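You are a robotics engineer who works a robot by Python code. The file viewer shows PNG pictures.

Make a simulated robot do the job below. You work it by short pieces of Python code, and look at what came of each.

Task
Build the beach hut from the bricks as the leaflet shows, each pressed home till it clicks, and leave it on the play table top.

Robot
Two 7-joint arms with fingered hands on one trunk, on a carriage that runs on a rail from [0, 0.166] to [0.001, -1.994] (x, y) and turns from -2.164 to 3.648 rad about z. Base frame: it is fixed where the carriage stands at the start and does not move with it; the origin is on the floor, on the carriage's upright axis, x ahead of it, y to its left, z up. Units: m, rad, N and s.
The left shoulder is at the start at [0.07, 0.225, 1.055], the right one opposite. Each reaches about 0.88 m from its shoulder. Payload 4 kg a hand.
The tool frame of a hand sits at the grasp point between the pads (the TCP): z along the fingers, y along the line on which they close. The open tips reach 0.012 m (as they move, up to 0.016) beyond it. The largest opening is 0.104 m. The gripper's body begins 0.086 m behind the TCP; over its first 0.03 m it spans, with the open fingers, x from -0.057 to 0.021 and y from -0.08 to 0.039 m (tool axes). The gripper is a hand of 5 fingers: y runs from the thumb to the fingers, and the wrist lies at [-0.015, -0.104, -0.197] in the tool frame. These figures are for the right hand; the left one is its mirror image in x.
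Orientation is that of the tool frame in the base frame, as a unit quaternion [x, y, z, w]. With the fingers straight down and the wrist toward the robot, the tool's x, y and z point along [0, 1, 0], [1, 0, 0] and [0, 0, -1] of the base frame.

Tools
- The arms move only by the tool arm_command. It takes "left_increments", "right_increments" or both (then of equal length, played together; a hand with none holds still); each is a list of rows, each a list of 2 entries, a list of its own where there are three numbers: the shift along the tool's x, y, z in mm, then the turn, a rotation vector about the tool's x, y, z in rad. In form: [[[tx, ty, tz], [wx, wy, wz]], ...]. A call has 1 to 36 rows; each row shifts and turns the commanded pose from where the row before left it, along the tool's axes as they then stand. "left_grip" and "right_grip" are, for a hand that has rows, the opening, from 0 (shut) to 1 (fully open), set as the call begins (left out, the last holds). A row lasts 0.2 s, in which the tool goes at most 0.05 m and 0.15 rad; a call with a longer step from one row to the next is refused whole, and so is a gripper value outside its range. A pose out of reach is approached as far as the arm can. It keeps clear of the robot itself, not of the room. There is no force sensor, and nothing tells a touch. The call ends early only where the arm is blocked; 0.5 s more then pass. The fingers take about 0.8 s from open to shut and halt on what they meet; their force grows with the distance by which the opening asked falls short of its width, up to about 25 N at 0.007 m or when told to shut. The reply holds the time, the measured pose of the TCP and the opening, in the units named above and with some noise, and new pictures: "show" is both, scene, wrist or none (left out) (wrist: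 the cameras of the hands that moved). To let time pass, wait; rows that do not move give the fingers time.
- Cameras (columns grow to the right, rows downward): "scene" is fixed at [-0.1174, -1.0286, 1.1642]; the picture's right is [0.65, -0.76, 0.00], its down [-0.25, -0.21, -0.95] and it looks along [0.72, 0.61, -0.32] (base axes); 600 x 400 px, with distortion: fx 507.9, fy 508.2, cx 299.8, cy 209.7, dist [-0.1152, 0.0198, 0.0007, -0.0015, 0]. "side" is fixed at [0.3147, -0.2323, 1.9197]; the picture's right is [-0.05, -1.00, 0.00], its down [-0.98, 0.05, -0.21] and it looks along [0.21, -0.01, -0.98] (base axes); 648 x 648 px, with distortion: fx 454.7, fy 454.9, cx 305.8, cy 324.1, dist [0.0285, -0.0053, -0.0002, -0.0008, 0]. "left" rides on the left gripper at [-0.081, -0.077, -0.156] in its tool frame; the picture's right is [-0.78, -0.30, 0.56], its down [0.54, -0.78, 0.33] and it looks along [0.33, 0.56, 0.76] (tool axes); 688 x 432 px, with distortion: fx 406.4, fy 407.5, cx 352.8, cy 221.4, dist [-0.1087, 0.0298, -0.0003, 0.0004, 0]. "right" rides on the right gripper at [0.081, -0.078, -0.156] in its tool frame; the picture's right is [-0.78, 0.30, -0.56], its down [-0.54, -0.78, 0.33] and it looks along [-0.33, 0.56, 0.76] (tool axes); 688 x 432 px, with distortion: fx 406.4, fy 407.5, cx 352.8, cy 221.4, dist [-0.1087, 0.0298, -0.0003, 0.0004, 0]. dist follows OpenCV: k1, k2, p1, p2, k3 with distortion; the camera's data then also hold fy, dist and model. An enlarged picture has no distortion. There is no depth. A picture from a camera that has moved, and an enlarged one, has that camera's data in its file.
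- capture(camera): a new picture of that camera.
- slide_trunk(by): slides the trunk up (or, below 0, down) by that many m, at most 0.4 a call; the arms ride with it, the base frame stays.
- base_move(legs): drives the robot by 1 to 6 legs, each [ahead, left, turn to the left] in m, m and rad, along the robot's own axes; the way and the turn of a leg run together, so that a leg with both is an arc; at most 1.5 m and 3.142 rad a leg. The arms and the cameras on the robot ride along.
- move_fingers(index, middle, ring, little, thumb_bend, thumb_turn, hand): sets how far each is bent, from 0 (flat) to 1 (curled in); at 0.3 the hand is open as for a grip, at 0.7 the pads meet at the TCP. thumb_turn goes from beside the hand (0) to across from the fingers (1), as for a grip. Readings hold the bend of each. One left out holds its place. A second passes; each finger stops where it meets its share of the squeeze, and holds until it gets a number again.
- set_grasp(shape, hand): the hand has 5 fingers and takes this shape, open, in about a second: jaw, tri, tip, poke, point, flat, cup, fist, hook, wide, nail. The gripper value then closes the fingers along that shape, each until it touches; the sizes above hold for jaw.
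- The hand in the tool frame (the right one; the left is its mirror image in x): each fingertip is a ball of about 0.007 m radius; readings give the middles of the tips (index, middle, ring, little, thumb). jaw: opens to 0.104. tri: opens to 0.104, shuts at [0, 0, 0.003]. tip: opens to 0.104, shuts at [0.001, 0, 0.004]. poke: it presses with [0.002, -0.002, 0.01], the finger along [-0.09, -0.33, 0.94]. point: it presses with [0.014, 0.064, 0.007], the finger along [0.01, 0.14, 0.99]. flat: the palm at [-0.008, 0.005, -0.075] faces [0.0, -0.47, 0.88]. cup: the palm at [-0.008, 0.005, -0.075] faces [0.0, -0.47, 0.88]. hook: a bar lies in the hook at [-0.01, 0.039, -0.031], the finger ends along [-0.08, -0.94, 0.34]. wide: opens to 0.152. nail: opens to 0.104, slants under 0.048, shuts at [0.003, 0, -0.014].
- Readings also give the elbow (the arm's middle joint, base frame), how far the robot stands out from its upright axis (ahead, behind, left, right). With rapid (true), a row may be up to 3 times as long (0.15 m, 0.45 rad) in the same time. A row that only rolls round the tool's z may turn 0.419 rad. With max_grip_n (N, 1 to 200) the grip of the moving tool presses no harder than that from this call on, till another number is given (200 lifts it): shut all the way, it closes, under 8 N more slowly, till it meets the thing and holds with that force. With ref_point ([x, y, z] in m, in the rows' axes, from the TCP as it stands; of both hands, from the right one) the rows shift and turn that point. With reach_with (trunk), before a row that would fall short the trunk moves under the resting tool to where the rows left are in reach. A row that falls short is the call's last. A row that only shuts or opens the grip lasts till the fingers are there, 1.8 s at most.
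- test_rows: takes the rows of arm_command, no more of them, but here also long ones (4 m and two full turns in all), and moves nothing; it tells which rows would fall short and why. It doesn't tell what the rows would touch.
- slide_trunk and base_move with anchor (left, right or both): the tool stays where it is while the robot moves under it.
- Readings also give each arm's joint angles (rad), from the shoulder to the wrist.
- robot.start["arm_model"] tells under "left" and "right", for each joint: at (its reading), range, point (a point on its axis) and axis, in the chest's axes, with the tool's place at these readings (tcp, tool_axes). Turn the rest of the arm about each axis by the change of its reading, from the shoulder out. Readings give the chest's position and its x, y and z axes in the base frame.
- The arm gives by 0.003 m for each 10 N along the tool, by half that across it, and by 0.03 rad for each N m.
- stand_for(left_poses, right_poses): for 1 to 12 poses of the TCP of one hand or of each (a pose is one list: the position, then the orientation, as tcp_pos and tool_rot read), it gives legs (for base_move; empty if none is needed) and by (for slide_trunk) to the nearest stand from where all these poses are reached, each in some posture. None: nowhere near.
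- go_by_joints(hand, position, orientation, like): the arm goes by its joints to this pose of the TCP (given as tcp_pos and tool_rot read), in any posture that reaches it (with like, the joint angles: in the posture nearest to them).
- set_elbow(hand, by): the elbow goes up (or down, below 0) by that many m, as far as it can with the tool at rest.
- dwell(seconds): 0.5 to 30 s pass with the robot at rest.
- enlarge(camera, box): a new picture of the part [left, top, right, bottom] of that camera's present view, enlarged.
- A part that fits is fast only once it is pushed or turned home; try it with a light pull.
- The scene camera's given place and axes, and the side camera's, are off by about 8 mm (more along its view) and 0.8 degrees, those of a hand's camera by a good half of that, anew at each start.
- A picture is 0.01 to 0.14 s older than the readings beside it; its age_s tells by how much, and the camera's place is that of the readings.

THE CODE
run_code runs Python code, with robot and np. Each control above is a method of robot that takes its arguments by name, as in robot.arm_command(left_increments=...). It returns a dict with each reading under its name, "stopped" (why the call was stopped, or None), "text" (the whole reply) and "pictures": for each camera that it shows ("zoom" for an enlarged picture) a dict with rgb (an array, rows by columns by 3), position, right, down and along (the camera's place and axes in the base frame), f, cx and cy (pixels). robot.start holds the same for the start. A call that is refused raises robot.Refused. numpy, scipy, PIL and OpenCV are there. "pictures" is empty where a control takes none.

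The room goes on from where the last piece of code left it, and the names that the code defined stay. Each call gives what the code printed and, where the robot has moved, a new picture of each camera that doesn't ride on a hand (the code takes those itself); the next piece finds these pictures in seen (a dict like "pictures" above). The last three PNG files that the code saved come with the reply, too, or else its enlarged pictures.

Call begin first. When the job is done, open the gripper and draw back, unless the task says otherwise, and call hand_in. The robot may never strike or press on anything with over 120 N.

Request:
begin()

```text
The code runs in /workdir/runs/start0.
t: 0.0
left_tcp_pos: [0.6218, -0.0631, 1.0411]
left_tool_rot: [0.708, 0.707, 0.0, 0.0]
left_finger_gap: 0.1038
left_shape: jaw
left_bend: [0.3, 0.3, 0.3, 0.3, 0.3, 0.97]
left_fingertips: [[-0.0055, 0.0583, 0.0028], [0.0106, 0.0593, 0.0039], [0.0285, 0.06, 0.0011], [0.0428, 0.0574, -0.0196], [-0.0002, -0.0585, 0.0012]]
left_joint angles: [1.471, -0.108, -0.784, 1.271, 0.522, -1.927, 0.845]
left_elbow: [0.4058, 0.1758, 1.033]
right_tcp_pos: [0.3911, -0.4868, 1.0133]
right_tool_rot: [0.707, 0.707, 0.0, -0.001]
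right_finger_gap: 0.1034
right_shape: jaw
right_bend: [0.3, 0.3, 0.3, 0.3, 0.3, 0.97]
right_fingertips: [[0.0061, 0.0577, 0.0024], [-0.0111, 0.0593, 0.0033], [-0.0277, 0.0589, -0.0004], [-0.0436, 0.0573, -0.0188], [-0.0004, -0.0592, 0.0014]]
right_joint angles: [0.728, 2.136, -0.574, 2.021, 1.965, -0.949, 0.129]
right_elbow: [-0.0309, -0.5159, 1.1966]
trunk travel left (down, up): [-0.55, 0.39]
robot x, y, heading: [0.0015, 0.0038, 0.005]
stands out: [0.698, 0.228, 0.386, 2.214]
chest position: [-0.0001, 0.0001, 1.0551]
chest axes: [[1.0, 0.0, 0.0], [0.0, 1.0, 0.0], [0.0, 0.0, 1.0]]
at 0 s; pictures: scene, side
```

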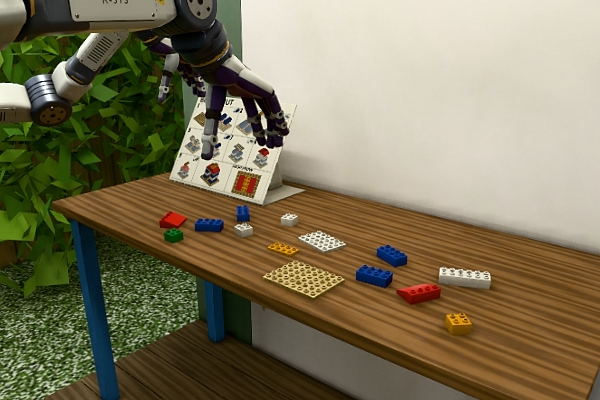

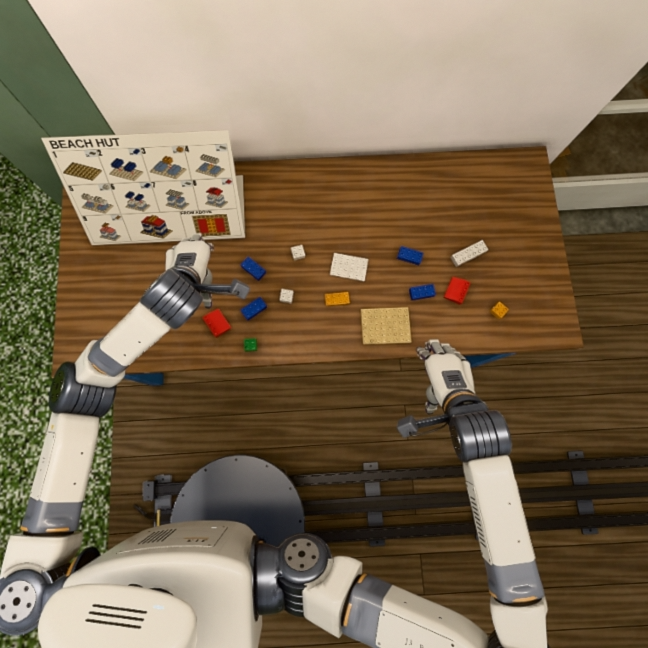

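```python
from PIL import Image
import json
def save(p,name):
    Image.fromarray(p['rgb'].astype(np.uint8)).save(name)
r=robot.enlarge(camera='side',box=[40,120,250,255])
z=r['pictures']['zoom']; print({k:(v if k!='rgb' else v.shape) for k,v in z.items()})
save(z,'leaf.png')
r=robot.enlarge(camera='side',box=[190,220,390,360]);save(r['pictures']['zoom'],'b1.png')
r=robot.enlarge(camera='side',box=[340,220,540,360]);save(r['pictures']['zoom'],'b2.png')
print(robot.start.keys())
print(robot.start['arm_model'])
```

```text
{'position': array([ 0.3147, -0.2323,  1.9197]), 'right': array([-0.0507, -0.9987,  0.    ]), 'down': array([-0.9762,  0.0496, -0.211 ]), 'along': array([ 0.2108, -0.0107, -0.9775]), 'f': 1419.9, 'cx': 820.8, 'cy': 747.0, 'age_s': 0.051, 'rgb': (648, 648, 3)}
dict_keys(['stopped', 'text', 't', 'left_tcp_pos', 'left_tool_rot', 'left_finger_gap', 'left_shape', 'left_bend', 'left_fingertips', 'left_joint angles', 'left_elbow', 'right_tcp_pos', 'right_tool_rot', 'right_finger_gap', 'right_shape', 'right_bend', 'right_fingertips', 'right_joint angles', 'right_elbow', 'trunk travel left (down, up)', 'robot x, y, heading', 'stands out', 'chest position', 'chest axes', 'pictures', 'arm_model'])
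{'left': {'at': [1.47131, -0.10804, -0.78295, 1.2706, 0.52098, -1.92615, 0.84561], 'range': [[-1.15192, 2.96706], [-0.40143, 2.56563], [-2.56563, 2.56563], [0.03491, 2.51327], [-2.86234, 2.86234], [-2.00713, 2.00713], [-3.00197, 3.00197]], 'point': [[0.07, 0.155, 0.0], [0.07, 0.225, 0.0], [0.1709, 0.214, -0.0101], [0.4062, 0.1743, -0.0193], [0.4546, 0.1045, 0.0413], [0.5172, -0.0482, 0.1832], [0.5502, -0.0482, 0.1392]], 'axis': [[0.0, -1.0, 0.0], [0.0993, 0.0, 0.9951], [-0.9893, 0.1078, 0.0988], [-0.1461, -0.7047, -0.6943], [-0.2875, 0.7018, -0.6518], [-0.5979, -0.6632, -0.4502], [-0.6015, -0.0001, 0.7989]], 'slides': [False, False, False, False, False, False, False], 'tcp': [0.6215, -0.0631, -0.0141], 'tool_axes': [[0.0001, 1.0, 0.0002], [1.0, -0.0001, -0.0004], [-0.0004, 0.0002, -1.0]]}, 'right': {'at': [0.7278, 2.13663, -0.57421, 2.02196, 1.96507, -0.94894, 0.12985], 'range': [[-1.15192, 2.96706], [-0.40143, 2.56563], [-2.56563, 2.56563], [0.03491, 2.51327], [-2.86234, 2.86234], [-2.00713, 2.00713], [-3.00197, 3.00197]], 'point': [[0.07, -0.155, 0.0], [0.07, -0.225, 0.0], [0.0336, -0.3111, 0.0408], [-0.0326, -0.5178, 0.1404], [0.0709, -0.5247, 0.1516], [0.2872, -0.5017, 0.1559], [0.3203, -0.5016, 0.112]], 'axis': [[0.0, -1.0, 0.0], [-0.7467, 0.0, -0.6652], [-0.3567, -0.8441, 0.4003], [-0.0658, 0.4502, 0.8905], [0.9942, 0.1059, 0.02], [0.104, -0.9915, 0.0776], [0.6019, 0.0007, -0.7986]], 'slides': [False, False, False, False, False, False, False], 'tcp': [0.3917, -0.4865, -0.0413], 'tool_axes': [[-0.0006, 1.0, 0.0004], [1.0, 0.0006, 0.0001], [0.0001, 0.0004, -1.0]]}}
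at 0 s; pictures: leaf.png, b1.png, b2.png
```

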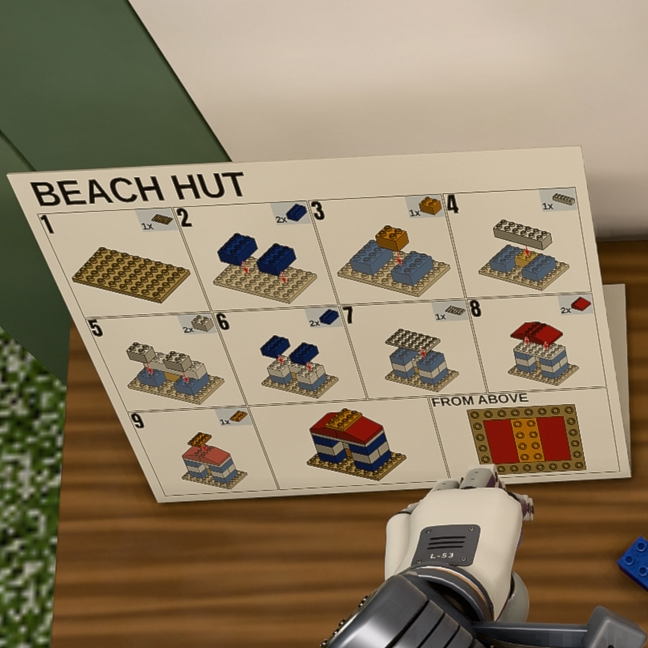

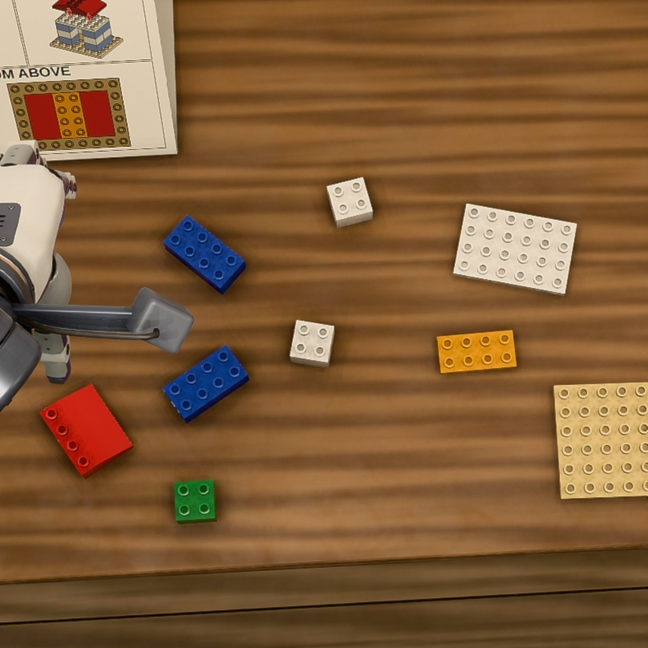

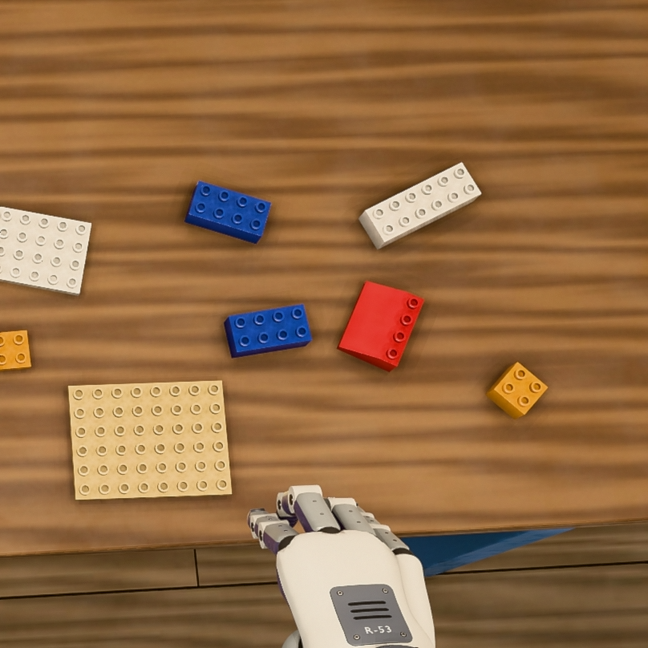

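```python
def zoom(cam,box,name=None):
    z=robot.enlarge(camera=cam,box=[int(b) for b in box])['pictures']['zoom']
    if name: save(z,name)
    return z
z=zoom('side',[50,135,150,235],'l1.png')
z=zoom('side',[135,135,235,235],'l2.png')
z=zoom('side',[120,170,230,280],'l3.png')
```

```text
at 0 s; pictures: l1.png, l2.png, l3.png
```

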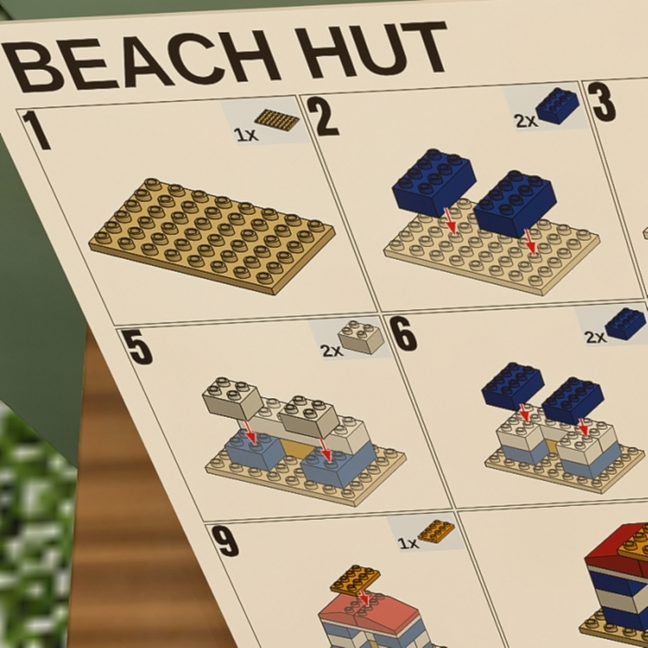

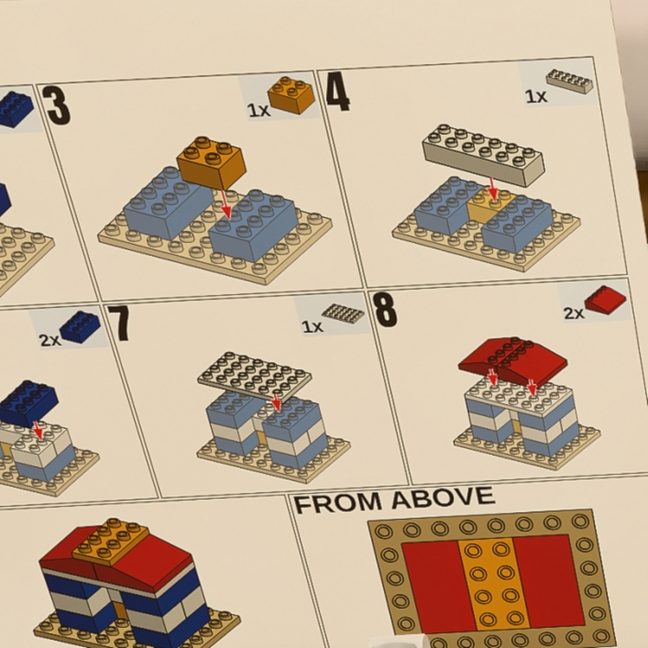

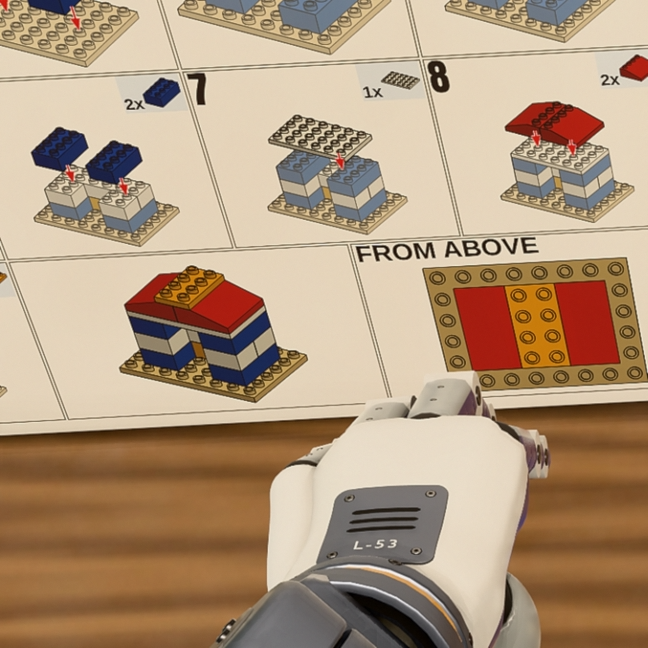

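```python
import time
r=robot.capture(camera='left'); pl=r['pictures']['left']; save(pl,'left.png')
print({k:(v if k!='rgb' else v.shape) for k,v in pl.items()})
r=robot.capture(camera='right'); pr=r['pictures']['right']; save(pr,'right.png')
print({k:(v if k!='rgb' else v.shape) for k,v in pr.items()})
print(r['text']); print(r.keys())
z=zoom('scene',[160,160,360,300],'s1.png')
print({k:(v if k!='rgb' else v.shape) for k,v in z.items()})
print([m for m in dir(robot) if not m.startswith('_')])
```

```text
{'position': array([ 0.5443, -0.1432,  1.196 ]), 'right': array([-0.2965, -0.7765, -0.5561]), 'down': array([-0.7764,  0.5351, -0.3332]), 'along': array([ 0.5562,  0.3329, -0.7614]), 'f': 406.4, 'cx': 352.8, 'cy': 221.4, 'fy': 407.5, 'dist': array([-0.1087,  0.0298, -0.0003,  0.0004,  0.    ]), 'model': 'radial', 'age_s': 0.036, 'rgb': (432, 688, 3)}
{'position': array([ 0.3139, -0.4052,  1.1709]), 'right': array([ 0.2974, -0.7757,  0.5566]), 'down': array([-0.7765, -0.5357, -0.3318]), 'along': array([ 0.5555, -0.3336, -0.7617]), 'f': 406.4, 'cx': 352.8, 'cy': 221.4, 'fy': 407.5, 'dist': array([-0.1087,  0.0298, -0.0003,  0.0004,  0.    ]), 'model': 'radial', 'age_s': 0.025, 'rgb': (432, 688, 3)}
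taken
dict_keys(['stopped', 'text', 'taken', 'pictures'])
{'position': array([-0.1174, -1.0286,  1.1642]), 'right': array([ 0.6469, -0.7626,  0.    ]), 'down': array([-0.2458, -0.2085, -0.9466]), 'along': array([ 0.7219,  0.6124, -0.3223]), 'f': 1421.4, 'cx': 412.9, 'cy': 140.4, 'age_s': 0.068, 'rgb': (396, 600, 3)}
['Refused', 'start']
at 0 s; pictures: left.png, right.png, s1.png
```

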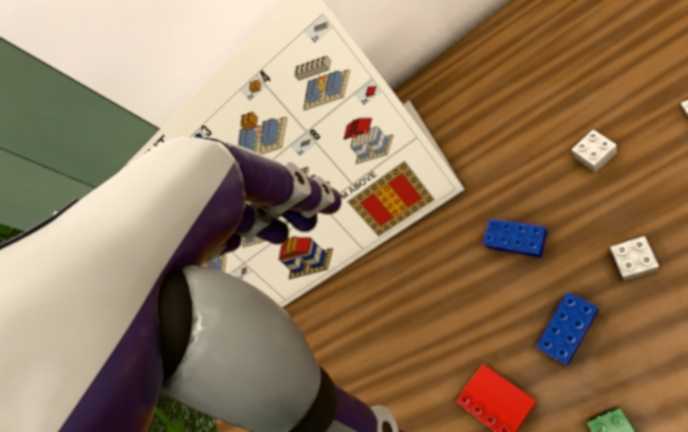

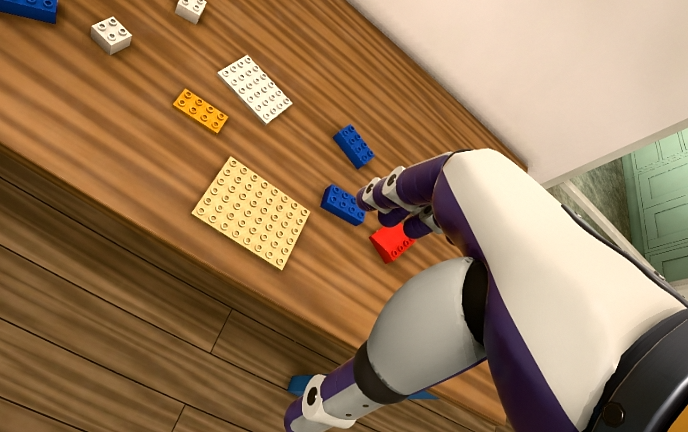

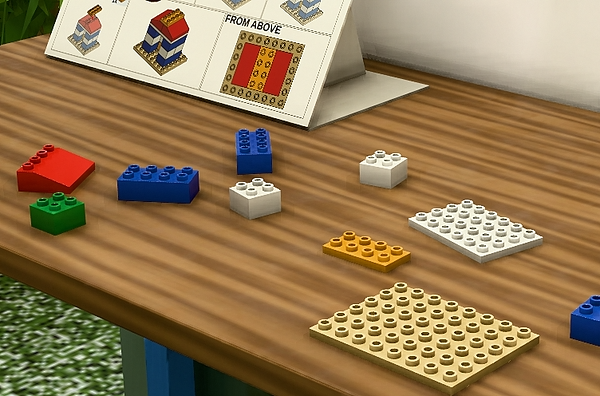

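```python
lib = r'''
import numpy as np, cv2, time, pickle
from PIL import Image
from scipy.spatial.transform import Rotation as Rot
from scipy.optimize import least_squares
np.set_printoptions(precision=4,suppress=True,linewidth=160)
def save(p,name):
    a=p['rgb'] if isinstance(p,dict) else p
    Image.fromarray(np.asarray(a).astype(np.uint8)).save(name)
def camR(p):
    R=np.array([p['right'],p['down'],p['along']],float).T
    u,s,vt=np.linalg.svd(R); return u@vt
def Kof(p):
    K=np.array([[p['f'],0,p['cx']],[0,p.get('fy',p['f']),p['cy']],[0,0,1.]])
    d=np.array(p.get('dist',np.zeros(5)),float)
    return K,d
def proj(p,X):
    X=np.atleast_2d(np.asarray(X,float)); K,d=Kof(p)
    Xc=(X-np.asarray(p['position']))@camR(p)
    x=Xc[:,0]/Xc[:,2]; y=Xc[:,1]/Xc[:,2]; r2=x*x+y*y
    k=1+d[0]*r2+d[1]*r2*r2+d[4]*r2**3
    xd=x*k+2*d[2]*x*y+d[3]*(r2+2*x*x); yd=y*k+d[2]*(r2+2*y*y)+2*d[3]*x*y
    return np.c_[K[0,0]*xd+K[0,2],K[1,1]*yd+K[1,2]]
def ray(p,uv):
    uv=np.atleast_2d(np.asarray(uv,float)); K,d=Kof(p)
    n=cv2.undistortPointsIter(uv.reshape(-1,1,2),K,d,None,None,(cv2.TERM_CRITERIA_COUNT|cv2.TERM_CRITERIA_EPS,50,1e-10)).reshape(-1,2)
    v=np.c_[n,np.ones(len(n))]@camR(p).T
    return v/np.linalg.norm(v,axis=1)[:,None]
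def onz(p,uv,z):
    v=ray(p,uv); o=np.asarray(p['position'])
    return o+v*((z-o[2])/v[:,2])[:,None]
def tri(obs):
    A=np.zeros((3,3)); b=np.zeros(3)
    for p,uv in obs:
        v=ray(p,uv)[0]; M=np.eye(3)-np.outer(v,v); A+=M; b+=M@np.asarray(p['position'])
    X=np.linalg.solve(A,b)
    return X,[ (proj(p,X)[0]-uv) for p,uv in obs]
'''
open('lib.py','w').write(lib); exec(lib)
S0=robot.start['pictures']['side']; C0=robot.start['pictures']['scene']
for a,b,c in [((361,309),(295,260),(231,156)),((409,307),(345,279),(310,210)),((411,342),(313,296),(283,268)),((363,344),(263,274),(192,211))]:
    print(tri([(S0,a),(C0,b),(pr,c)]), tri([(S0,a),(pr,c)])[0], tri([(C0,b),(pr,c)])[0])
```

```text
(array([ 0.6073, -0.403 ,  0.7296]), [array([ 2.502 , -0.8231]), array([ 0.7732, -0.4007]), array([-6.9189, -1.2181])]) [ 0.6075 -0.4034  0.731 ] [ 0.604  -0.4085  0.7341]
(array([ 0.6064, -0.5296,  0.7287]), [array([ 1.2937, -0.7521]), array([ 0.6297, -1.1014]), array([-4.215,  1.03 ])]) [ 0.6003 -0.5256  0.7452] [ 0.6068 -0.5316  0.7295]
(array([ 0.5118, -0.5271,  0.7305]), [array([ 2.0404, -1.3252]), array([ 0.5875, -1.1952]), array([-6.4779,  1.5274])]) [ 0.5023 -0.5183  0.7649] [ 0.5127 -0.5302  0.7317]
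(array([ 0.5134, -0.4011,  0.7317]), [array([ 2.636 , -1.6409]), array([ 0.3133, -0.3131]), array([-8.2511,  0.0952])]) [ 0.5118 -0.4008  0.7382] [ 0.5132 -0.4061  0.7349]
at 0 s; pictures: none, as the robot has not moved
```

```python
lib2 = r'''
LAST={}
def upd(r):
    if 'right_tcp_pos' in r: LAST.update({k:v for k,v in r.items() if k!='pictures'})
    if r.get('stopped'): print('STOPPED:',r['stopped'], '|', r['text'][:300])
    return r
def pose(h='right',r=None):
    r=r or LAST
    return np.array(r[h+'_tcp_pos'],float), Rot.from_quat(r[h+'_tool_rot']).as_matrix()
R0=np.array([[0,1,0],[1,0,0],[0,0,-1.]]).T
def Rz(a): return Rot.from_euler('z',a,degrees=True).as_matrix()
def Rx(a): return Rot.from_euler('x',a,degrees=True).as_matrix()
def Ry(a): return Rot.from_euler('y',a,degrees=True).as_matrix()
def Rdown(yaw=0): return Rz(yaw)@R0
def mkrows(p0,Ra,p1,Rb,step=0.03,astep=0.1,nmin=1):
    w=Rot.from_matrix(Ra.T@Rb).as_rotvec()
    n=max(nmin,int(np.ceil(np.linalg.norm(p1-p0)/step-1e-9)),int(np.ceil(np.linalg.norm(w)/astep-1e-9)))
    rows=[];R=Ra.copy();dR=Rot.from_rotvec(w/n).as_matrix()
    for i in range(n):
        rows.append([(R.T@(p1-p0)/n*1000).tolist(),(w/n).tolist()]); R=R@dR
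    return rows
ZR=[[0,0,0],[0,0,0]]
def cmd(h,rows,grip=None,**kw):
    r=None
    for i in range(0,len(rows),36):
        a={h+'_increments':rows[i:i+36]}
        if grip is not None: a[h+'_grip']=float(grip)
        r=upd(robot.arm_command(**a,**kw))
        if r.get('stopped'): break
    return r
def move(h,p1,Rb=None,step=0.03,astep=0.1,grip=None,**kw):
    p0,Ra=pose(h)
    if Rb is None: Rb=Ra
    return cmd(h,mkrows(p0,Ra,np.asarray(p1,float),Rb,step,astep),grip,**kw)
def perr(h,p1,Rb):
    p,R=pose(h); return (p-p1)*1000, np.degrees(Rot.from_matrix(R@Rb.T).as_rotvec())
def test(h,p1,Rb,start=None):
    p0,Ra=start or pose(h)
    rows=mkrows(p0,Ra,np.asarray(p1,float),Rb,0.05,0.15)
    if len(rows)>36: rows=mkrows(p0,Ra,np.asarray(p1,float),Rb,0.1,0.3)
    return robot.test_rows(**{h+'_increments':rows})['text']
def cap(cam,name=None):
    p=robot.capture(camera=cam)['pictures'][cam]
    if name: save(p,name)
    return p
def zoom(cam,box,name=None):
    z=robot.enlarge(camera=cam,box=[int(round(b)) for b in box])['pictures']['zoom']
    if name: save(z,name)
    return z
'''
open('lib2.py','w').write(lib2); exec(lib2)
P=[];Q=[]
for i in range(8):
    r=upd(robot.dwell(seconds=0.5)); P.append(r['right_tcp_pos']);Q.append(r['right_tool_rot']); 
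    c=cap('right'); print(r['right_tcp_pos'],r['right_tool_rot'],c['position'],c['along'],r['right_joint angles'],r['chest position'])
print(np.std(P,0),np.std(Q,0))
print(test('right',[0.56,-0.50,0.90],Rdown(0)))
r=move('right',[0.56,-0.50,0.90],Rdown(0)); print(r['text'])
c=cap('right','right.png')
```

```text
[0.3911, -0.4868, 1.0134] [0.707, 0.707, 0.0, -0.001] [ 0.3139 -0.4053  1.1709] [ 0.5555 -0.3337 -0.7616] [0.728, 2.136, -0.574, 2.021, 1.965, -0.949, 0.129] [-0.0001, 0.0001, 1.0551]
[0.3911, -0.4869, 1.0133] [0.707, 0.707, 0.0, -0.001] [ 0.3139 -0.4053  1.1709] [ 0.5555 -0.3336 -0.7617] [0.728, 2.136, -0.574, 2.021, 1.965, -0.949, 0.129] [-0.0001, 0.0001, 1.0551]
[0.3911, -0.4868, 1.0133] [0.707, 0.707, 0.0, -0.001] [ 0.3139 -0.4053  1.1709] [ 0.5555 -0.3336 -0.7617] [0.728, 2.136, -0.574, 2.021, 1.965, -0.949, 0.129] [-0.0001, 0.0001, 1.0551]
[0.3911, -0.4868, 1.0133] [0.707, 0.707, 0.0, -0.001] [ 0.3139 -0.4053  1.1709] [ 0.5555 -0.3336 -0.7617] [0.728, 2.136, -0.574, 2.021, 1.965, -0.949, 0.129] [-0.0001, 0.0001, 1.0551]
[0.3911, -0.4868, 1.0133] [0.707, 0.707, 0.0, -0.001] [ 0.3139 -0.4053  1.1709] [ 0.5555 -0.3336 -0.7617] [0.728, 2.136, -0.574, 2.021, 1.965, -0.949, 0.129] [-0.0001, 0.0001, 1.0551]
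[0.3911, -0.4868, 1.0133] [0.707, 0.707, 0.0, -0.001] [ 0.3139 -0.4053  1.1709] [ 0.5555 -0.3336 -0.7617] [0.728, 2.136, -0.574, 2.021, 1.965, -0.949, 0.129] [-0.0001, 0.0001, 1.0551]
[0.3911, -0.4868, 1.0133] [0.707, 0.707, 0.0, -0.001] [ 0.3139 -0.4053  1.1709] [ 0.5555 -0.3336 -0.7617] [0.728, 2.136, -0.574, 2.021, 1.965, -0.949, 0.129] [-0.0001, 0.0001, 1.0551]
[0.3911, -0.4868, 1.0133] [0.707, 0.707, 0.0, -0.001] [ 0.3139 -0.4053  1.1709] [ 0.5555 -0.3336 -0.7617] [0.728, 2.136, -0.574, 2.021, 1.965, -0.949, 0.129] [-0.0001, 0.0001, 1.0551]
[0. 0. 0.] [0. 0. 0. 0.]
every row is in reach
right fingertips at the last pose, as now bent (base frame): [[0.619, -0.494, 0.898], [0.62, -0.511, 0.897], [0.62, -0.528, 0.901], [0.618, -0.543, 0.92], [0.502, -0.5, 0.899]]
t: 5.9
left_tcp_pos: [0.6217, -0.0633, 1.0412]
left_tool_rot: [0.708, 0.707, 0.0, 0.0]
left_finger_gap: 0.1038
left_shape: jaw
left_bend: [0.3, 0.3, 0.3, 0.3, 0.3, 0.97]
left_fingertips: [[-0.0055, 0.0583, 0.0028], [0.0106, 0.0593, 0.0039], [0.0285, 0.06, 0.0011], [0.0428, 0.0574, -0.0196], [-0.0002, -0.0585, 0.0012]]
left_joint angles: [1.47, -0.108, -0.784, 1.272, 0.52, -1.925, 0.846]
left_elbow: [0.4058, 0.1758, 1.033]
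right_tcp_pos: [0.5593, -0.4999, 0.9022]
right_tool_rot: [0.706, 0.708, -0.001, -0.001]
right_finger_gap: 0.1037
right_shape: jaw
right_bend: [0.3, 0.3, 0.3, 0.3, 0.3, 0.97]
right_fingertips: [[0.0061, 0.0577, 0.0024], [-0.0111, 0.0593, 0.0033], [-0.0277, 0.0589, -0.0004], [-0.0436, 0.0573, -0.0188], [-0.0004, -0.0592, 0.0014]]
right_joint angles: [-0.452, 1.939, 0.264, 1.618, 1.772, -0.716, 0.208]
right_elbow: [0.1444, -0.5394, 1.1613]
right joints allow a turn about the tool's z of: [2.793, -1.571]
trunk travel left (down, up): [-0.55, 0.39]
robot x, y, heading: [0.0015, 0.0038, 0.005]
stands out: [0.697, 0.228, 0.386, 2.214]
chest position: [0.0008, 0.0003, 1.0552]
chest axes: [[1.0, 0.0, 0.0002], [0.0, 1.0, 0.0001], [-0.0002, -0.0001, 1.0]]
at 6 s; pictures: scene, side, right.png
```

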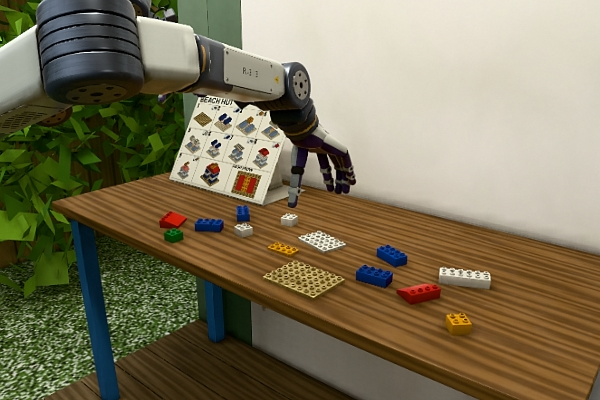

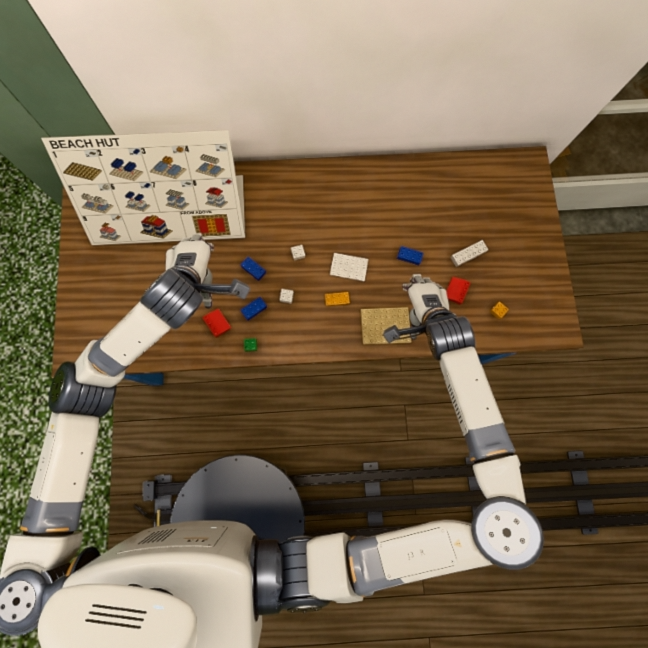

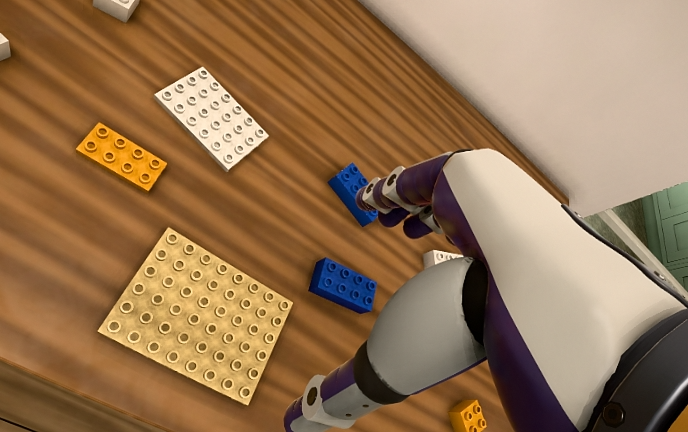

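```python
z=zoom('right',[60,215,330,415],'z1.png'); print({k:(v if k!='rgb' else v.shape) for k,v in z.items()})
z2=zoom('right',[290,245,405,325],'z2.png'); print({k:(v if k!='rgb' else v.shape) for k,v in z2.items()})
z3=zoom('scene',[160,95,310,205],'z3.png')
p,R=pose(); print(R.T@(c['position']-p), R.T@camR(c))
```

```text
{'position': array([ 0.4824, -0.4182,  1.0574]), 'right': array([ 0.2981, -0.7766,  0.555 ]), 'down': array([-0.7769, -0.5352, -0.3318]), 'along': array([ 0.5548, -0.3322, -0.7628]), 'f': 818.9, 'cx': 685.2, 'cy': 13.3, 'age_s': 0.05, 'rgb': (433, 688, 3)}
{'position': array([ 0.4824, -0.4182,  1.0574]), 'right': array([ 0.2981, -0.7766,  0.555 ]), 'down': array([-0.7769, -0.5352, -0.3318]), 'along': array([ 0.5548, -0.3322, -0.7628]), 'f': 2179.0, 'cx': 372.8, 'cy': -126.3, 'age_s': 0.05, 'rgb': (433, 688, 3)}
[ 0.0819 -0.0771 -0.155 ] [[-0.7775 -0.533  -0.3338]
 [ 0.2943 -0.7774  0.556 ]
 [-0.5558  0.334   0.7612]]
at 6 s; pictures: z1.png, z2.png, z3.png
```

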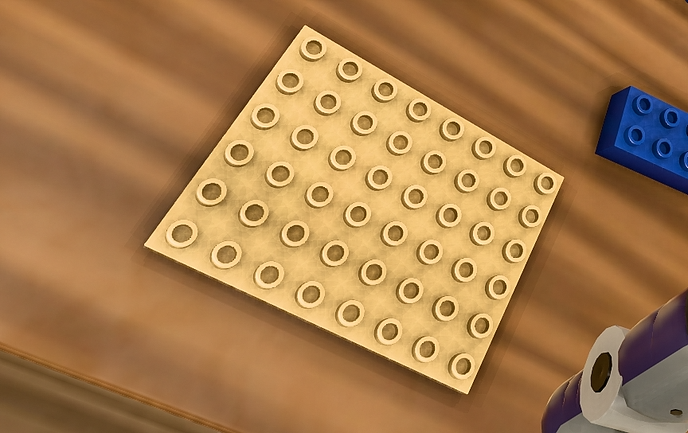

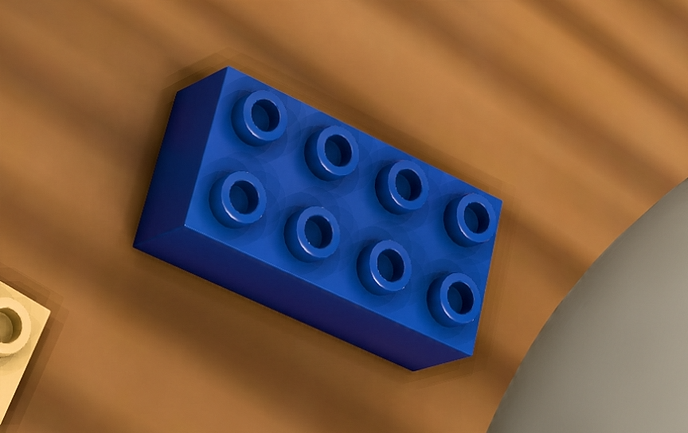

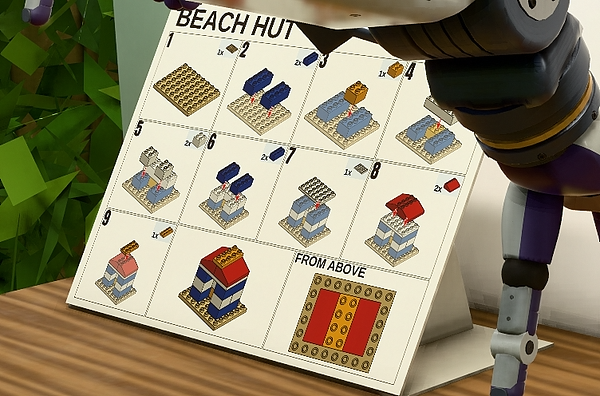

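```python
def zoom_on(cam,X,full=None,margin=12,name=None,minw=115):
    full=full or cap(cam)
    uv=proj(full,X); lo=uv.min(0)-margin; hi=uv.max(0)+margin
    H,W=full['rgb'].shape[:2]
    cxy=(lo+hi)/2; w=max(hi[0]-lo[0],(hi[1]-lo[1])*W/H,minw*W/688); h=w*H/W
    w=min(w,W);h=min(h,H)
    x0=np.clip(cxy[0]-w/2,0,W-w); y0=np.clip(cxy[1]-h/2,0,H-h)
    return zoom(cam,[x0,y0,x0+w,y0+h],name)
BPc=np.array([[0.6073,-0.403,0.73],[0.6064,-0.5296,0.73],[0.5118,-0.5271,0.73],[0.5134,-0.4011,0.73]])
views=[]
def takeview():
    upd(robot.dwell(seconds=0.5))
    f=cap('right'); z=zoom_on('right',BPc,f,margin=20)
    views.append(dict(full=f,z=z,rd=dict(LAST)))
    p,R=pose(); print(p,R.T@(f['position']-p), np.degrees(Rot.from_matrix((R.T@camR(f))@Rc0.T).as_rotvec()))
p,R=pose(); Rc0=R.T@camR(c)
takeview()
ctr=np.array([0.56,-0.465,0.73])
# aim: plate centre at a given place in tool frame
plan=[(Rdown(0),[0.04,0.02,0.10]),(Rdown(30),[0.04,0.02,0.12]),(Rdown(60),[0.045,0.02,0.10]),(Rdown(90),[0.04,0.02,0.10]),
      (Rdown(45)@Rx(15),[0.04,0.02,0.11]),(Rdown(0)@Ry(18),[0.04,0.02,0.11]),(Rdown(-30),[0.04,0.02,0.10]),(Rdown(-20)@Rx(-15),[0.04,0.02,0.12]),(Rdown(0)@Ry(-18),[0.045,0.02,0.11]),(Rdown(0),[0.05,0.05,0.15])]
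for Rb,o in plan:
    p1=ctr-Rb@np.array(o)
    t=test('right',p1,Rb)
    if not t.startswith('every row'): print('skip',t); continue
    move('right',p1,Rb); print('err',*perr('right',p1,Rb)); takeview()
sheet=np.vstack([np.hstack([cv2.resize(v['z']['rgb'],(344,216)) for v in (views+views)[i:i+4]]) for i in (0,4,8)])
save(sheet,'sheet.png')
```

```text
[ 0.5594 -0.4999  0.9021] [ 0.082  -0.0773 -0.1549] [-0.0106 -0.0975 -0.1326]
err [ 0.9  0.8 -0.9] [0.081 0.081 0.   ]
[ 0.5409 -0.5042  0.829 ] [ 0.0805 -0.0777 -0.1547] [-0.1248 -0.1656 -0.1075]
err [ 0.0205 -0.959  -0.8   ] [-0.4276 -0.2823  0.4108]
[ 0.5624 -0.5107  0.8492] [ 0.0826 -0.077  -0.157 ] [ 0.0554 -0.1779  0.0297]
err [0.1289 0.8205 1.5   ] [ 0.1106 -0.0296 -0.1285]
[ 0.5891 -0.5047  0.8306] [ 0.0816 -0.0781 -0.1553] [-0.0643 -0.02    0.0232]
skip right hand would fall short: row 1, 2, 3, 4 (row 1: joint 1, 5 at its end (1 is at the shoulder); short by 0.005 m and 0.122 rad; another posture of the arm reaches the last pose; with reach_with the robot looks for a place from which the rows are in reach)
right fingertips at the last pose, as now bent (base frame): [[0.595, -0.427, 0.827], [0.612, -0.426, 0.826], [0.629, -0.426, 0.83], [0.644, -0.428, 0.849], [0.601, -0.544, 0.828]]
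err [0.9446 0.5131 1.3718] [-0.1506 -0.54    0.1091]
[ 0.5956 -0.4863  0.8424] [ 0.0819 -0.079  -0.1557] [ 0.0189 -0.0518 -0.1255]
err [-1.9    -0.9659 -0.1555] [ 0.3118  0.1054 -0.1474]
[ 0.538  -0.5379  0.822 ] [ 0.0826 -0.0765 -0.1548] [ 0.0227 -0.1869 -0.1299]
err [ 2.5205  0.141  -0.5   ] [-0.1566  0.0419 -0.2544]
[ 0.5253 -0.4893  0.8295] [ 0.0802 -0.0787 -0.1561] [ 0.1007 -0.0992 -0.0023]
err [-1.7805  1.7578 -0.7347] [ 0.0324 -0.0918  0.3045]
[ 0.4972 -0.4833  0.8397] [ 0.08   -0.0759 -0.1567] [ 0.1623 -0.0222  0.023 ]
err [ 0.6    -0.5943  0.378 ] [ 0.1011 -0.038  -0.2401]
[ 0.5409 -0.4745  0.8491] [ 0.0806 -0.0781 -0.1563] [-0.0032 -0.1426  0.0118]
err [ 0.1 -0.6  0.2] [-0.2431  0.081   0.    ]
[ 0.5101 -0.5155  0.8802] [ 0.0822 -0.0783 -0.1574] [-0.056  -0.1324  0.0205]
at 26 s; pictures: scene, side, sheet.png
```

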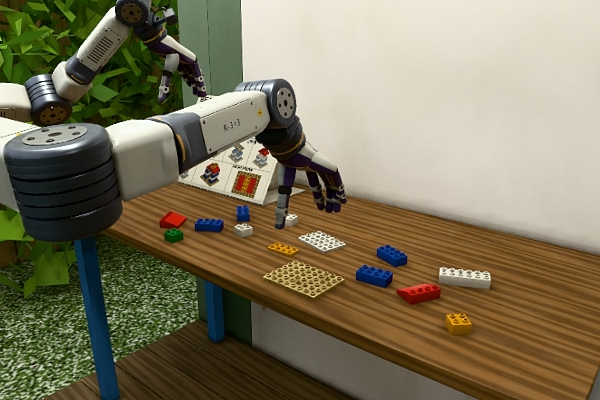

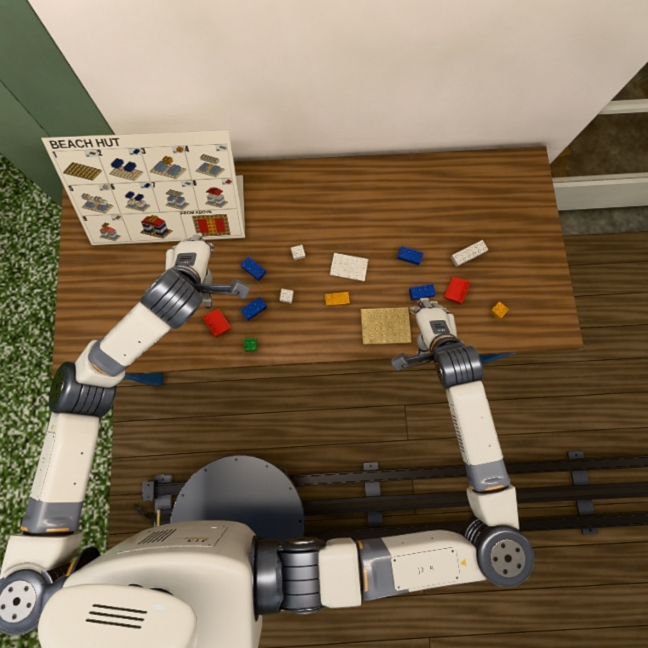

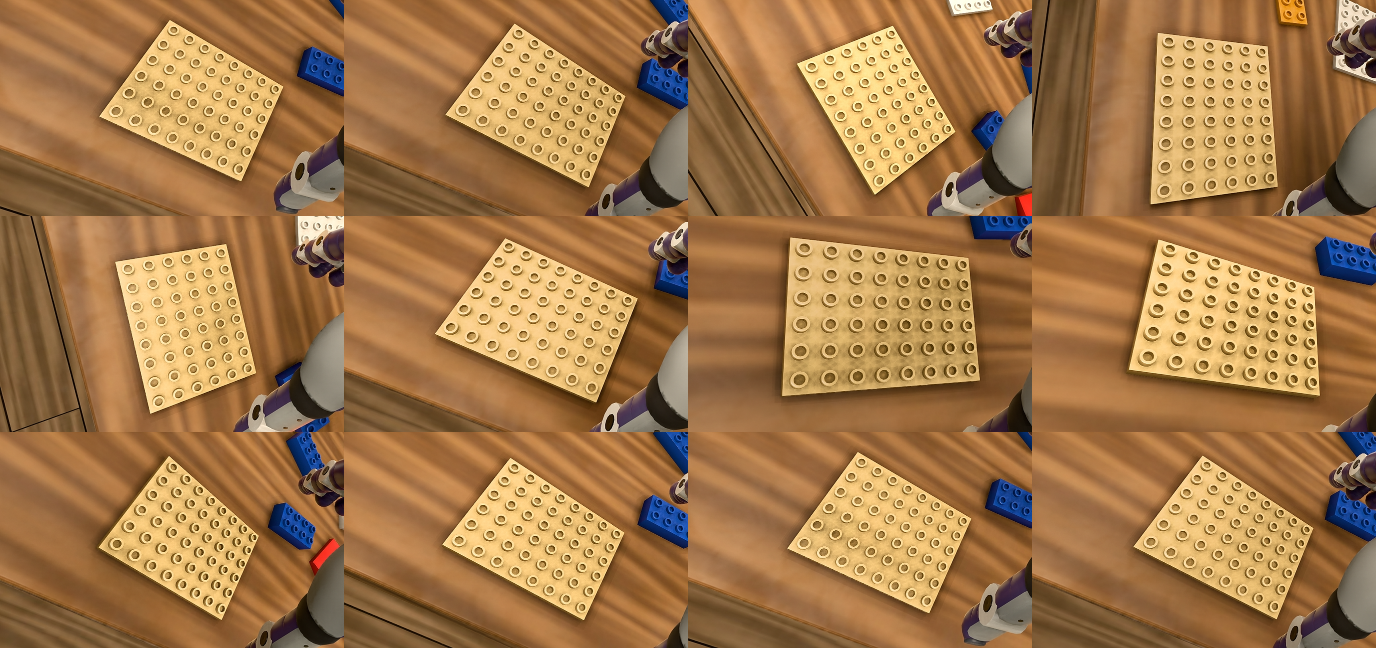

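```python
lib3 = r'''
from scipy.ndimage import map_coordinates, gaussian_filter
G=dict(P=0.016,ri=0.0029,ro=0.0047,hs=0.0045,HB=0.0192,HP=0.0064,gap=0.0001)
def T_(R,p):
    T=np.eye(4);T[:3,:3]=R;T[:3,3]=p;return T
def inv(T): return np.linalg.inv(T)
def ap(T,X): return np.asarray(X)@T[:3,:3].T+T[:3,3]
def dT(x): return T_(Rot.from_rotvec(x[3:6]).as_matrix(),x[:3])
def Tcam(p): return T_(camR(p),p['position'])
def withT(p,T):
    q=dict(p); q['position']=T[:3,3].copy(); q['right'],q['down'],q['along']=T[:3,0].copy(),T[:3,1].copy(),T[:3,2].copy(); return q
def fmt(T):
    e=Rot.from_matrix(T[:3,:3]).as_euler('ZYX',degrees=True)
    return 'xyz %.2f %.2f %.2f mm yaw %.2f ry %.2f rx %.2f'%(*(T[:3,3]*1000),*e)
def studs(nx,ny):
    P=G['P']; return np.array([[(i-(nx-1)/2)*P,(j-(ny-1)/2)*P,0] for i in range(nx) for j in range(ny)])
def seg(a,b,ds=0.0016,m=0.0012):
    a=np.array(a,float);b=np.array(b,float);L=np.linalg.norm(b-a);t=(b-a)/L
    s=np.linspace(m,L-m,max(2,int((L-2*m)/ds)+1)); return a+s[:,None]*t,np.tile(t,(len(s),1))
def model(nx,ny,H,camloc,mask=None,sides=True,outer=True,slope=False,nc=16,top=True):
    """edge points, tangents, kinds. origin: middle of top face. kinds 0 inner ring,1 outer ring,2 top edge,3 upright,4 bottom"""
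    Xs=[];Ts=[];Ks=[]
    def add(X,T,k): Xs.append(X);Ts.append(T);Ks.append(np.full(len(X),k))
    th=(np.arange(nc)+.5)*2*np.pi/nc; u=np.c_[np.cos(th),np.sin(th),0*th]; t=np.c_[-np.sin(th),np.cos(th),0*th]
    S=studs(nx,ny)
    if slope: S=S[S[:,0]<S[:,0].min()+1e-6]
    for s in S:
        if mask is not None and not mask(s): continue
        c=s+[0,0,G['hs']]
        add(c+G['ri']*u,t,0)
        if outer: add(c+G['ro']*u,t,1)
    a=nx*G['P']/2-G['gap'];b=ny*G['P']/2-G['gap']
    if slope:
        x1=-nx*G['P']/2+G['P']; zl=-H+G.get('lip',0.0034)
        for sy in (-1,1):
            add(*seg([-a,sy*b,0],[x1,sy*b,0]),2); add(*seg([x1,sy*b,0],[a,sy*b,zl]),2)
            if camloc[1]*sy>b and sides:
                add(*seg([-a,sy*b,-H],[a,sy*b,-H]),4); add(*seg([-a,sy*b,-H],[-a,sy*b,0]),3)
        add(*seg([-a,-b,0],[-a,b,0]),2); add(*seg([a,-b,zl],[a,b,zl]),2)
        if sides:
            if camloc[0]>a: add(*seg([a,-b,-H],[a,b,-H]),4)
            if camloc[0]<-a:
                add(*seg([-a,-b,-H],[-a,b,-H]),4)
                for sy in (-1,1):
                    if not camloc[1]*sy>b: add(*seg([-a,sy*b,-H],[-a,sy*b,0]),3)
        return np.vstack(Xs),np.vstack(Ts),np.concatenate(Ks)
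    C=[(-a,-b),(a,-b),(a,b),(-a,b)]; vis=[camloc[1]<-b,camloc[0]>a,camloc[1]>b,camloc[0]<-a]
    for i in range(4):
        c0,c1=C[i],C[(i+1)%4]
        if top: add(*seg([*c0,0],[*c1,0]),2)
        if sides:
            if vis[i]: add(*seg([*c0,-H],[*c1,-H]),4)
            if (vis[i] or vis[i-1]): add(*seg([*c0,0],[*c0,-H]),3)
    return np.vstack(Xs),np.vstack(Ts),np.concatenate(Ks)
def prep(p,s=0.7):
    key='_g%.1f'%s
    if key not in p:
        im=np.sqrt(p['rgb'].astype(np.float32)/255+0.02)
        p[key]=[gaussian_filter(im[...,c],s) for c in range(3)]
    return p[key]
def normals(p,X,Tn):
    uv=proj(p,X); d=proj(p,X+Tn*1e-4)-uv; d/=np.linalg.norm(d,axis=1)[:,None]+1e-12
    return uv,np.c_[d[:,1],-d[:,0]]
def profile(p,uv,n,s,sm=0.7):
    g=prep(p,sm); out=0
    pts=uv[:,None,:]+s[None,:,None]*n[:,None,:]
    for c in range(3):
        f=lambda q: map_coordinates(g[c],[q[...,1],q[...,0]],order=1,mode='nearest')
        out=out+(f(pts+0.5*n[:,None,:])-f(pts-0.5*n[:,None,:]))**2
    return np.sqrt(out)
def inimg(p,uv,m=3):
    H,W=p['rgb'].shape[:2]; return (uv[:,0]>m)&(uv[:,0]<W-1-m)&(uv[:,1]>m)&(uv[:,1]<H-1-m)
def search(p,X,Tn,rng):
    uv,n=normals(p,X,Tn); s=np.arange(-rng-0.5,rng+0.51,0.5); pr=profile(p,uv,n,s)
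    pk=(pr[:,1:-1]>=pr[:,:-2])&(pr[:,1:-1]>=pr[:,2:])
    sc=np.where(pk,np.minimum(pr[:,1:-1],0.06)*np.exp(-0.5*(s[1:-1]/(0.7*rng))**2)+1e-3*pr[:,1:-1],0)
    k=sc.argmax(1)+1; i=np.arange(len(k)); a,b,c=pr[i,k-1],pr[i,k],pr[i,k+1]
    off=s[k]+0.5*np.clip(0.5*(a-c)/(a-2*b+c-1e-9),-1,1)
    ok=(sc.max(1)>0)&(b>0.008)&inimg(p,uv)
    return uv+off[:,None]*n,n,np.minimum(b,0.04)/0.04*ok,off
def coarse(p,X,Tn,rng,step=1):
    uv,n=normals(p,X,Tn); g=prep(p,1.0)
    key='_J'
    if key not in p:
        gx=[np.gradient(c,axis=1) for c in g]; gy=[np.gradient(c,axis=0) for c in g]
        p[key]=(sum(a*a for a in gx),sum(a*b for a,b in zip(gx,gy)),sum(b*b for b in gy))
    Jx,Jxy,Jy=p[key]; H,W=Jx.shape
    if len(uv)>500: k=np.random.RandomState(0).choice(len(uv),500,replace=False); uv=uv[k];n=n[k]
    d=np.arange(-int(rng),int(rng)+1,step); D=np.array(np.meshgrid(d,d)).reshape(2,-1).T
    q=np.round(uv).astype(int)[None]+D[:,None,:]; ins=(q[...,0]>=0)&(q[...,0]<W)&(q[...,1]>=0)&(q[...,1]<H)
    x=np.clip(q[...,0],0,W-1);y=np.clip(q[...,1],0,H-1)
    e=np.sqrt(np.maximum(Jx[y,x]*n[:,0]**2+2*Jxy[y,x]*n[:,0]*n[:,1]+Jy[y,x]*n[:,1]**2,0))
    e2=np.sqrt(np.maximum(Jx[y,x]*n[:,1]**2-2*Jxy[y,x]*n[:,0]*n[:,1]+Jy[y,x]*n[:,0]**2,0))
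    sc=(np.clip(e-e2,0,0.025)*ins).mean(1); k=sc.argmax()
    return D[k],sc[k]/0.025
def shiftT(p,T,d):
    Tc=Tcam(p); zc=ap(inv(Tc),T[:3,3])[2]; T=T.copy()
    T[:3,3]+=Tc[:3,:3]@np.array([d[0]*zc/p['f'],d[1]*zc/p['f'],0]); return T
def hidden(p,Xw,occ):
    """occ: list of (T,half x,half y,H) boxes with origin on the top face"""
    o=np.asarray(p['position']); bad=np.zeros(len(Xw),bool)
    for T,a,b,H in occ:
        Ti=inv(T); A=ap(Ti,Xw); O=ap(Ti,o); D=O-A; D[np.abs(D)<1e-9]=1e-9
        lo=np.array([-a,-b,-H]);hi=np.array([a,b,0.0])
        t1=(lo-A)/D;t2=(hi-A)/D; tn=np.minimum(t1,t2).max(1); tf=np.maximum(t1,t2).min(1)
        bad|=(tn<tf)&(tf>0.003)&(tn<1)
    return bad
def fit(pics,mod,T0,dof=(0,1,2,3,4,5),crs=0,rngs=(4,3,2,1.5,1.5),yaws=(0,),prior=None,excl=None,verbose=False):
    """mod(camloc)->X,T,K ; dof in the part's own axes"""
    if isinstance(pics,dict): pics=[pics]
    T=T0.copy(); dof=list(dof)
    def getm(p,T):
        X,Tn,K=mod(ap(inv(T),p['position']))
        if excl is not None:
            k=~excl(p,ap(T,X)); X,Tn,K=X[k],Tn[k],K[k]
        return X,Tn,K
    if crs:
        p=pics[0]; best=None
        for y in yaws:
            Ty=T@T_(Rz(y),[0,0,0]); X,Tn,K=getm(p,Ty)
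            zc=ap(inv(Tcam(p)),T[:3,3])[2]; rr=crs*p['f']/zc
            d,sc=coarse(p,ap(Ty,X),Tn@Ty[:3,:3].T,rr,step=1 if rr<22 else 2)
            if best is None or sc>best[0]: best=(sc,Ty,d)
        T2=shiftT(p,best[1],best[2])
        if 2 not in dof:
            o=np.asarray(p['position']); nz=T[:3,2]; v=T2[:3,3]-o; T2[:3,3]=o+v*((T[:3,3]-o)@nz)/(v@nz)
        T=T2
    for rng in rngs:
        M=[]
        for p in pics:
            X,Tn,K=getm(p,T); q,n,w,off=search(p,ap(T,X),Tn@T[:3,:3].T,rng); M.append((p,X,q,n,w,K))
        def res(x):
            v=np.zeros(6);v[dof]=x; Tt=T@dT(v*[1e-3,1e-3,1e-3,1e-2,1e-2,1e-2])
            r=np.concatenate([w*((proj(p,ap(Tt,X))-q)*n).sum(1) for p,X,q,n,w,K in M])
            if prior is not None:
                E=inv(T0)@Tt; e=np.r_[E[:3,3]*1000,np.degrees(Rot.from_matrix(E[:3,:3]).as_rotvec())]
                r=np.r_[r,np.repeat(e*np.asarray(prior),4)/2]
            return r
        s=least_squares(res,np.zeros(len(dof)),loss='cauchy',f_scale=max(0.35,rng/5))
        v=np.zeros(6);v[dof]=s.x; T=T@dT(v*[1e-3,1e-3,1e-3,1e-2,1e-2,1e-2])
    info=[]
    for p,X,q,n,w,K in M:
        e=((q-proj(p,ap(T,X)))*n).sum(1); good=(w>0.2)&(np.abs(e)<0.8)
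        info.append(dict(p=p,X=X,q=q,n=n,w=w,K=K,e=e,good=good,T=T))
    return T,info
def q_(info): return ' '.join('in %.2f(%d) rms %.2f'%(i['good'].mean(),i['good'].sum(),np.sqrt(np.mean(i['e'][i['good']]**2))) for i in info)
def draw(infos,name=None,sc=2):
    p=infos[0]['p']; im=cv2.resize(p['rgb'].astype(np.uint8),None,fx=sc,fy=sc,interpolation=cv2.INTER_CUBIC)
    for i in infos:
        uv=proj(i['p'],ap(i['T'],i['X']))
        for (u,v),g in zip(uv,i['good']):
            if abs(u)<3000 and abs(v)<3000: cv2.circle(im,(int(round((u+.5)*sc-.5)),int(round((v+.5)*sc-.5))),1,(0,255,0) if g else (255,0,255),-1)
    if name: save(im,name)
    return im
'''
open('lib3.py','w').write(lib3); exec(lib3)
TB0=T_(Rz(-1),[0.56,-0.465,0.731])
modBP=lambda c: model(6,8,G['HP'],c)
t0=time.time()
for v in views:
    T,info=fit(v['z'],modBP,TB0,crs=0.007,yaws=(-2,0,2)); v['T']=T; v['info']=info
    i=info[0]
    mm=ap(inv(Tcam(v['z'])),T[:3,3])[2]/v['z']['f']*1000
    print(fmt(T),q_(info),[round(float(np.median(i['e'][(i['K']==k)&(i['w']>0.3)])*mm),2) for k in range(5)])
print(time.time()-t0)
draw(views[7]['info'],'d.png')
```

```text
xyz 564.73 -457.20 725.85 mm yaw -1.13 ry -0.95 rx -0.55 in 0.45(861) rms 0.43 [-0.04, 0.06, -0.02, 0.2, 0.04]
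xyz 564.06 -457.54 725.99 mm yaw -0.97 ry 0.37 rx -0.07 in 0.42(802) rms 0.41 [-0.03, 0.08, -0.01, 0.62, 0.0]
numpy/_core/fromnumeric.py:3860: RuntimeWarning: Mean of empty slice.
  return _methods._mean(a, axis=axis, dtype=dtype,
numpy/_core/_methods.py:144: RuntimeWarning: invalid value encountered in scalar divide
  ret = ret.dtype.type(ret / rcount)
xyz 562.72 -473.58 727.15 mm yaw -0.95 ry -0.11 rx 0.23 in 0.50(948) rms 0.44 [-0.02, 0.04, 0.03, nan, -0.33]
xyz 560.39 -471.78 730.31 mm yaw -0.89 ry 1.90 rx 0.22 in 0.42(800) rms 0.41 [0.0, 0.02, 0.0, nan, -0.25]
xyz 560.77 -471.22 732.85 mm yaw -0.40 ry 2.52 rx 3.92 in 0.50(954) rms 0.43 [0.01, -0.0, -0.05, 0.43, 0.18]
xyz 562.45 -458.84 730.41 mm yaw -0.86 ry 1.30 rx 0.35 in 0.42(793) rms 0.43 [-0.02, 0.03, -0.02, 0.2, -0.27]
xyz 563.30 -459.77 725.46 mm yaw -1.21 ry 0.71 rx -0.55 in 0.38(738) rms 0.43 [-0.01, 0.02, -0.0, 0.4, -0.05]
xyz 563.74 -458.99 727.68 mm yaw -0.91 ry -0.41 rx -0.12 in 0.39(763) rms 0.42 [0.03, 0.01, -0.0, 0.45, -0.15]
xyz 563.88 -457.21 726.81 mm yaw -0.31 ry 0.12 rx 0.98 in 0.44(868) rms 0.43 [-0.01, 0.07, 0.04, -0.27, -0.24]
xyz 564.42 -457.19 725.23 mm yaw -1.39 ry -0.67 rx -0.75 in 0.43(824) rms 0.43 [-0.04, 0.05, 0.02, nan, 0.19]
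5.65339207649231
at 26 s; pictures: d.png
```

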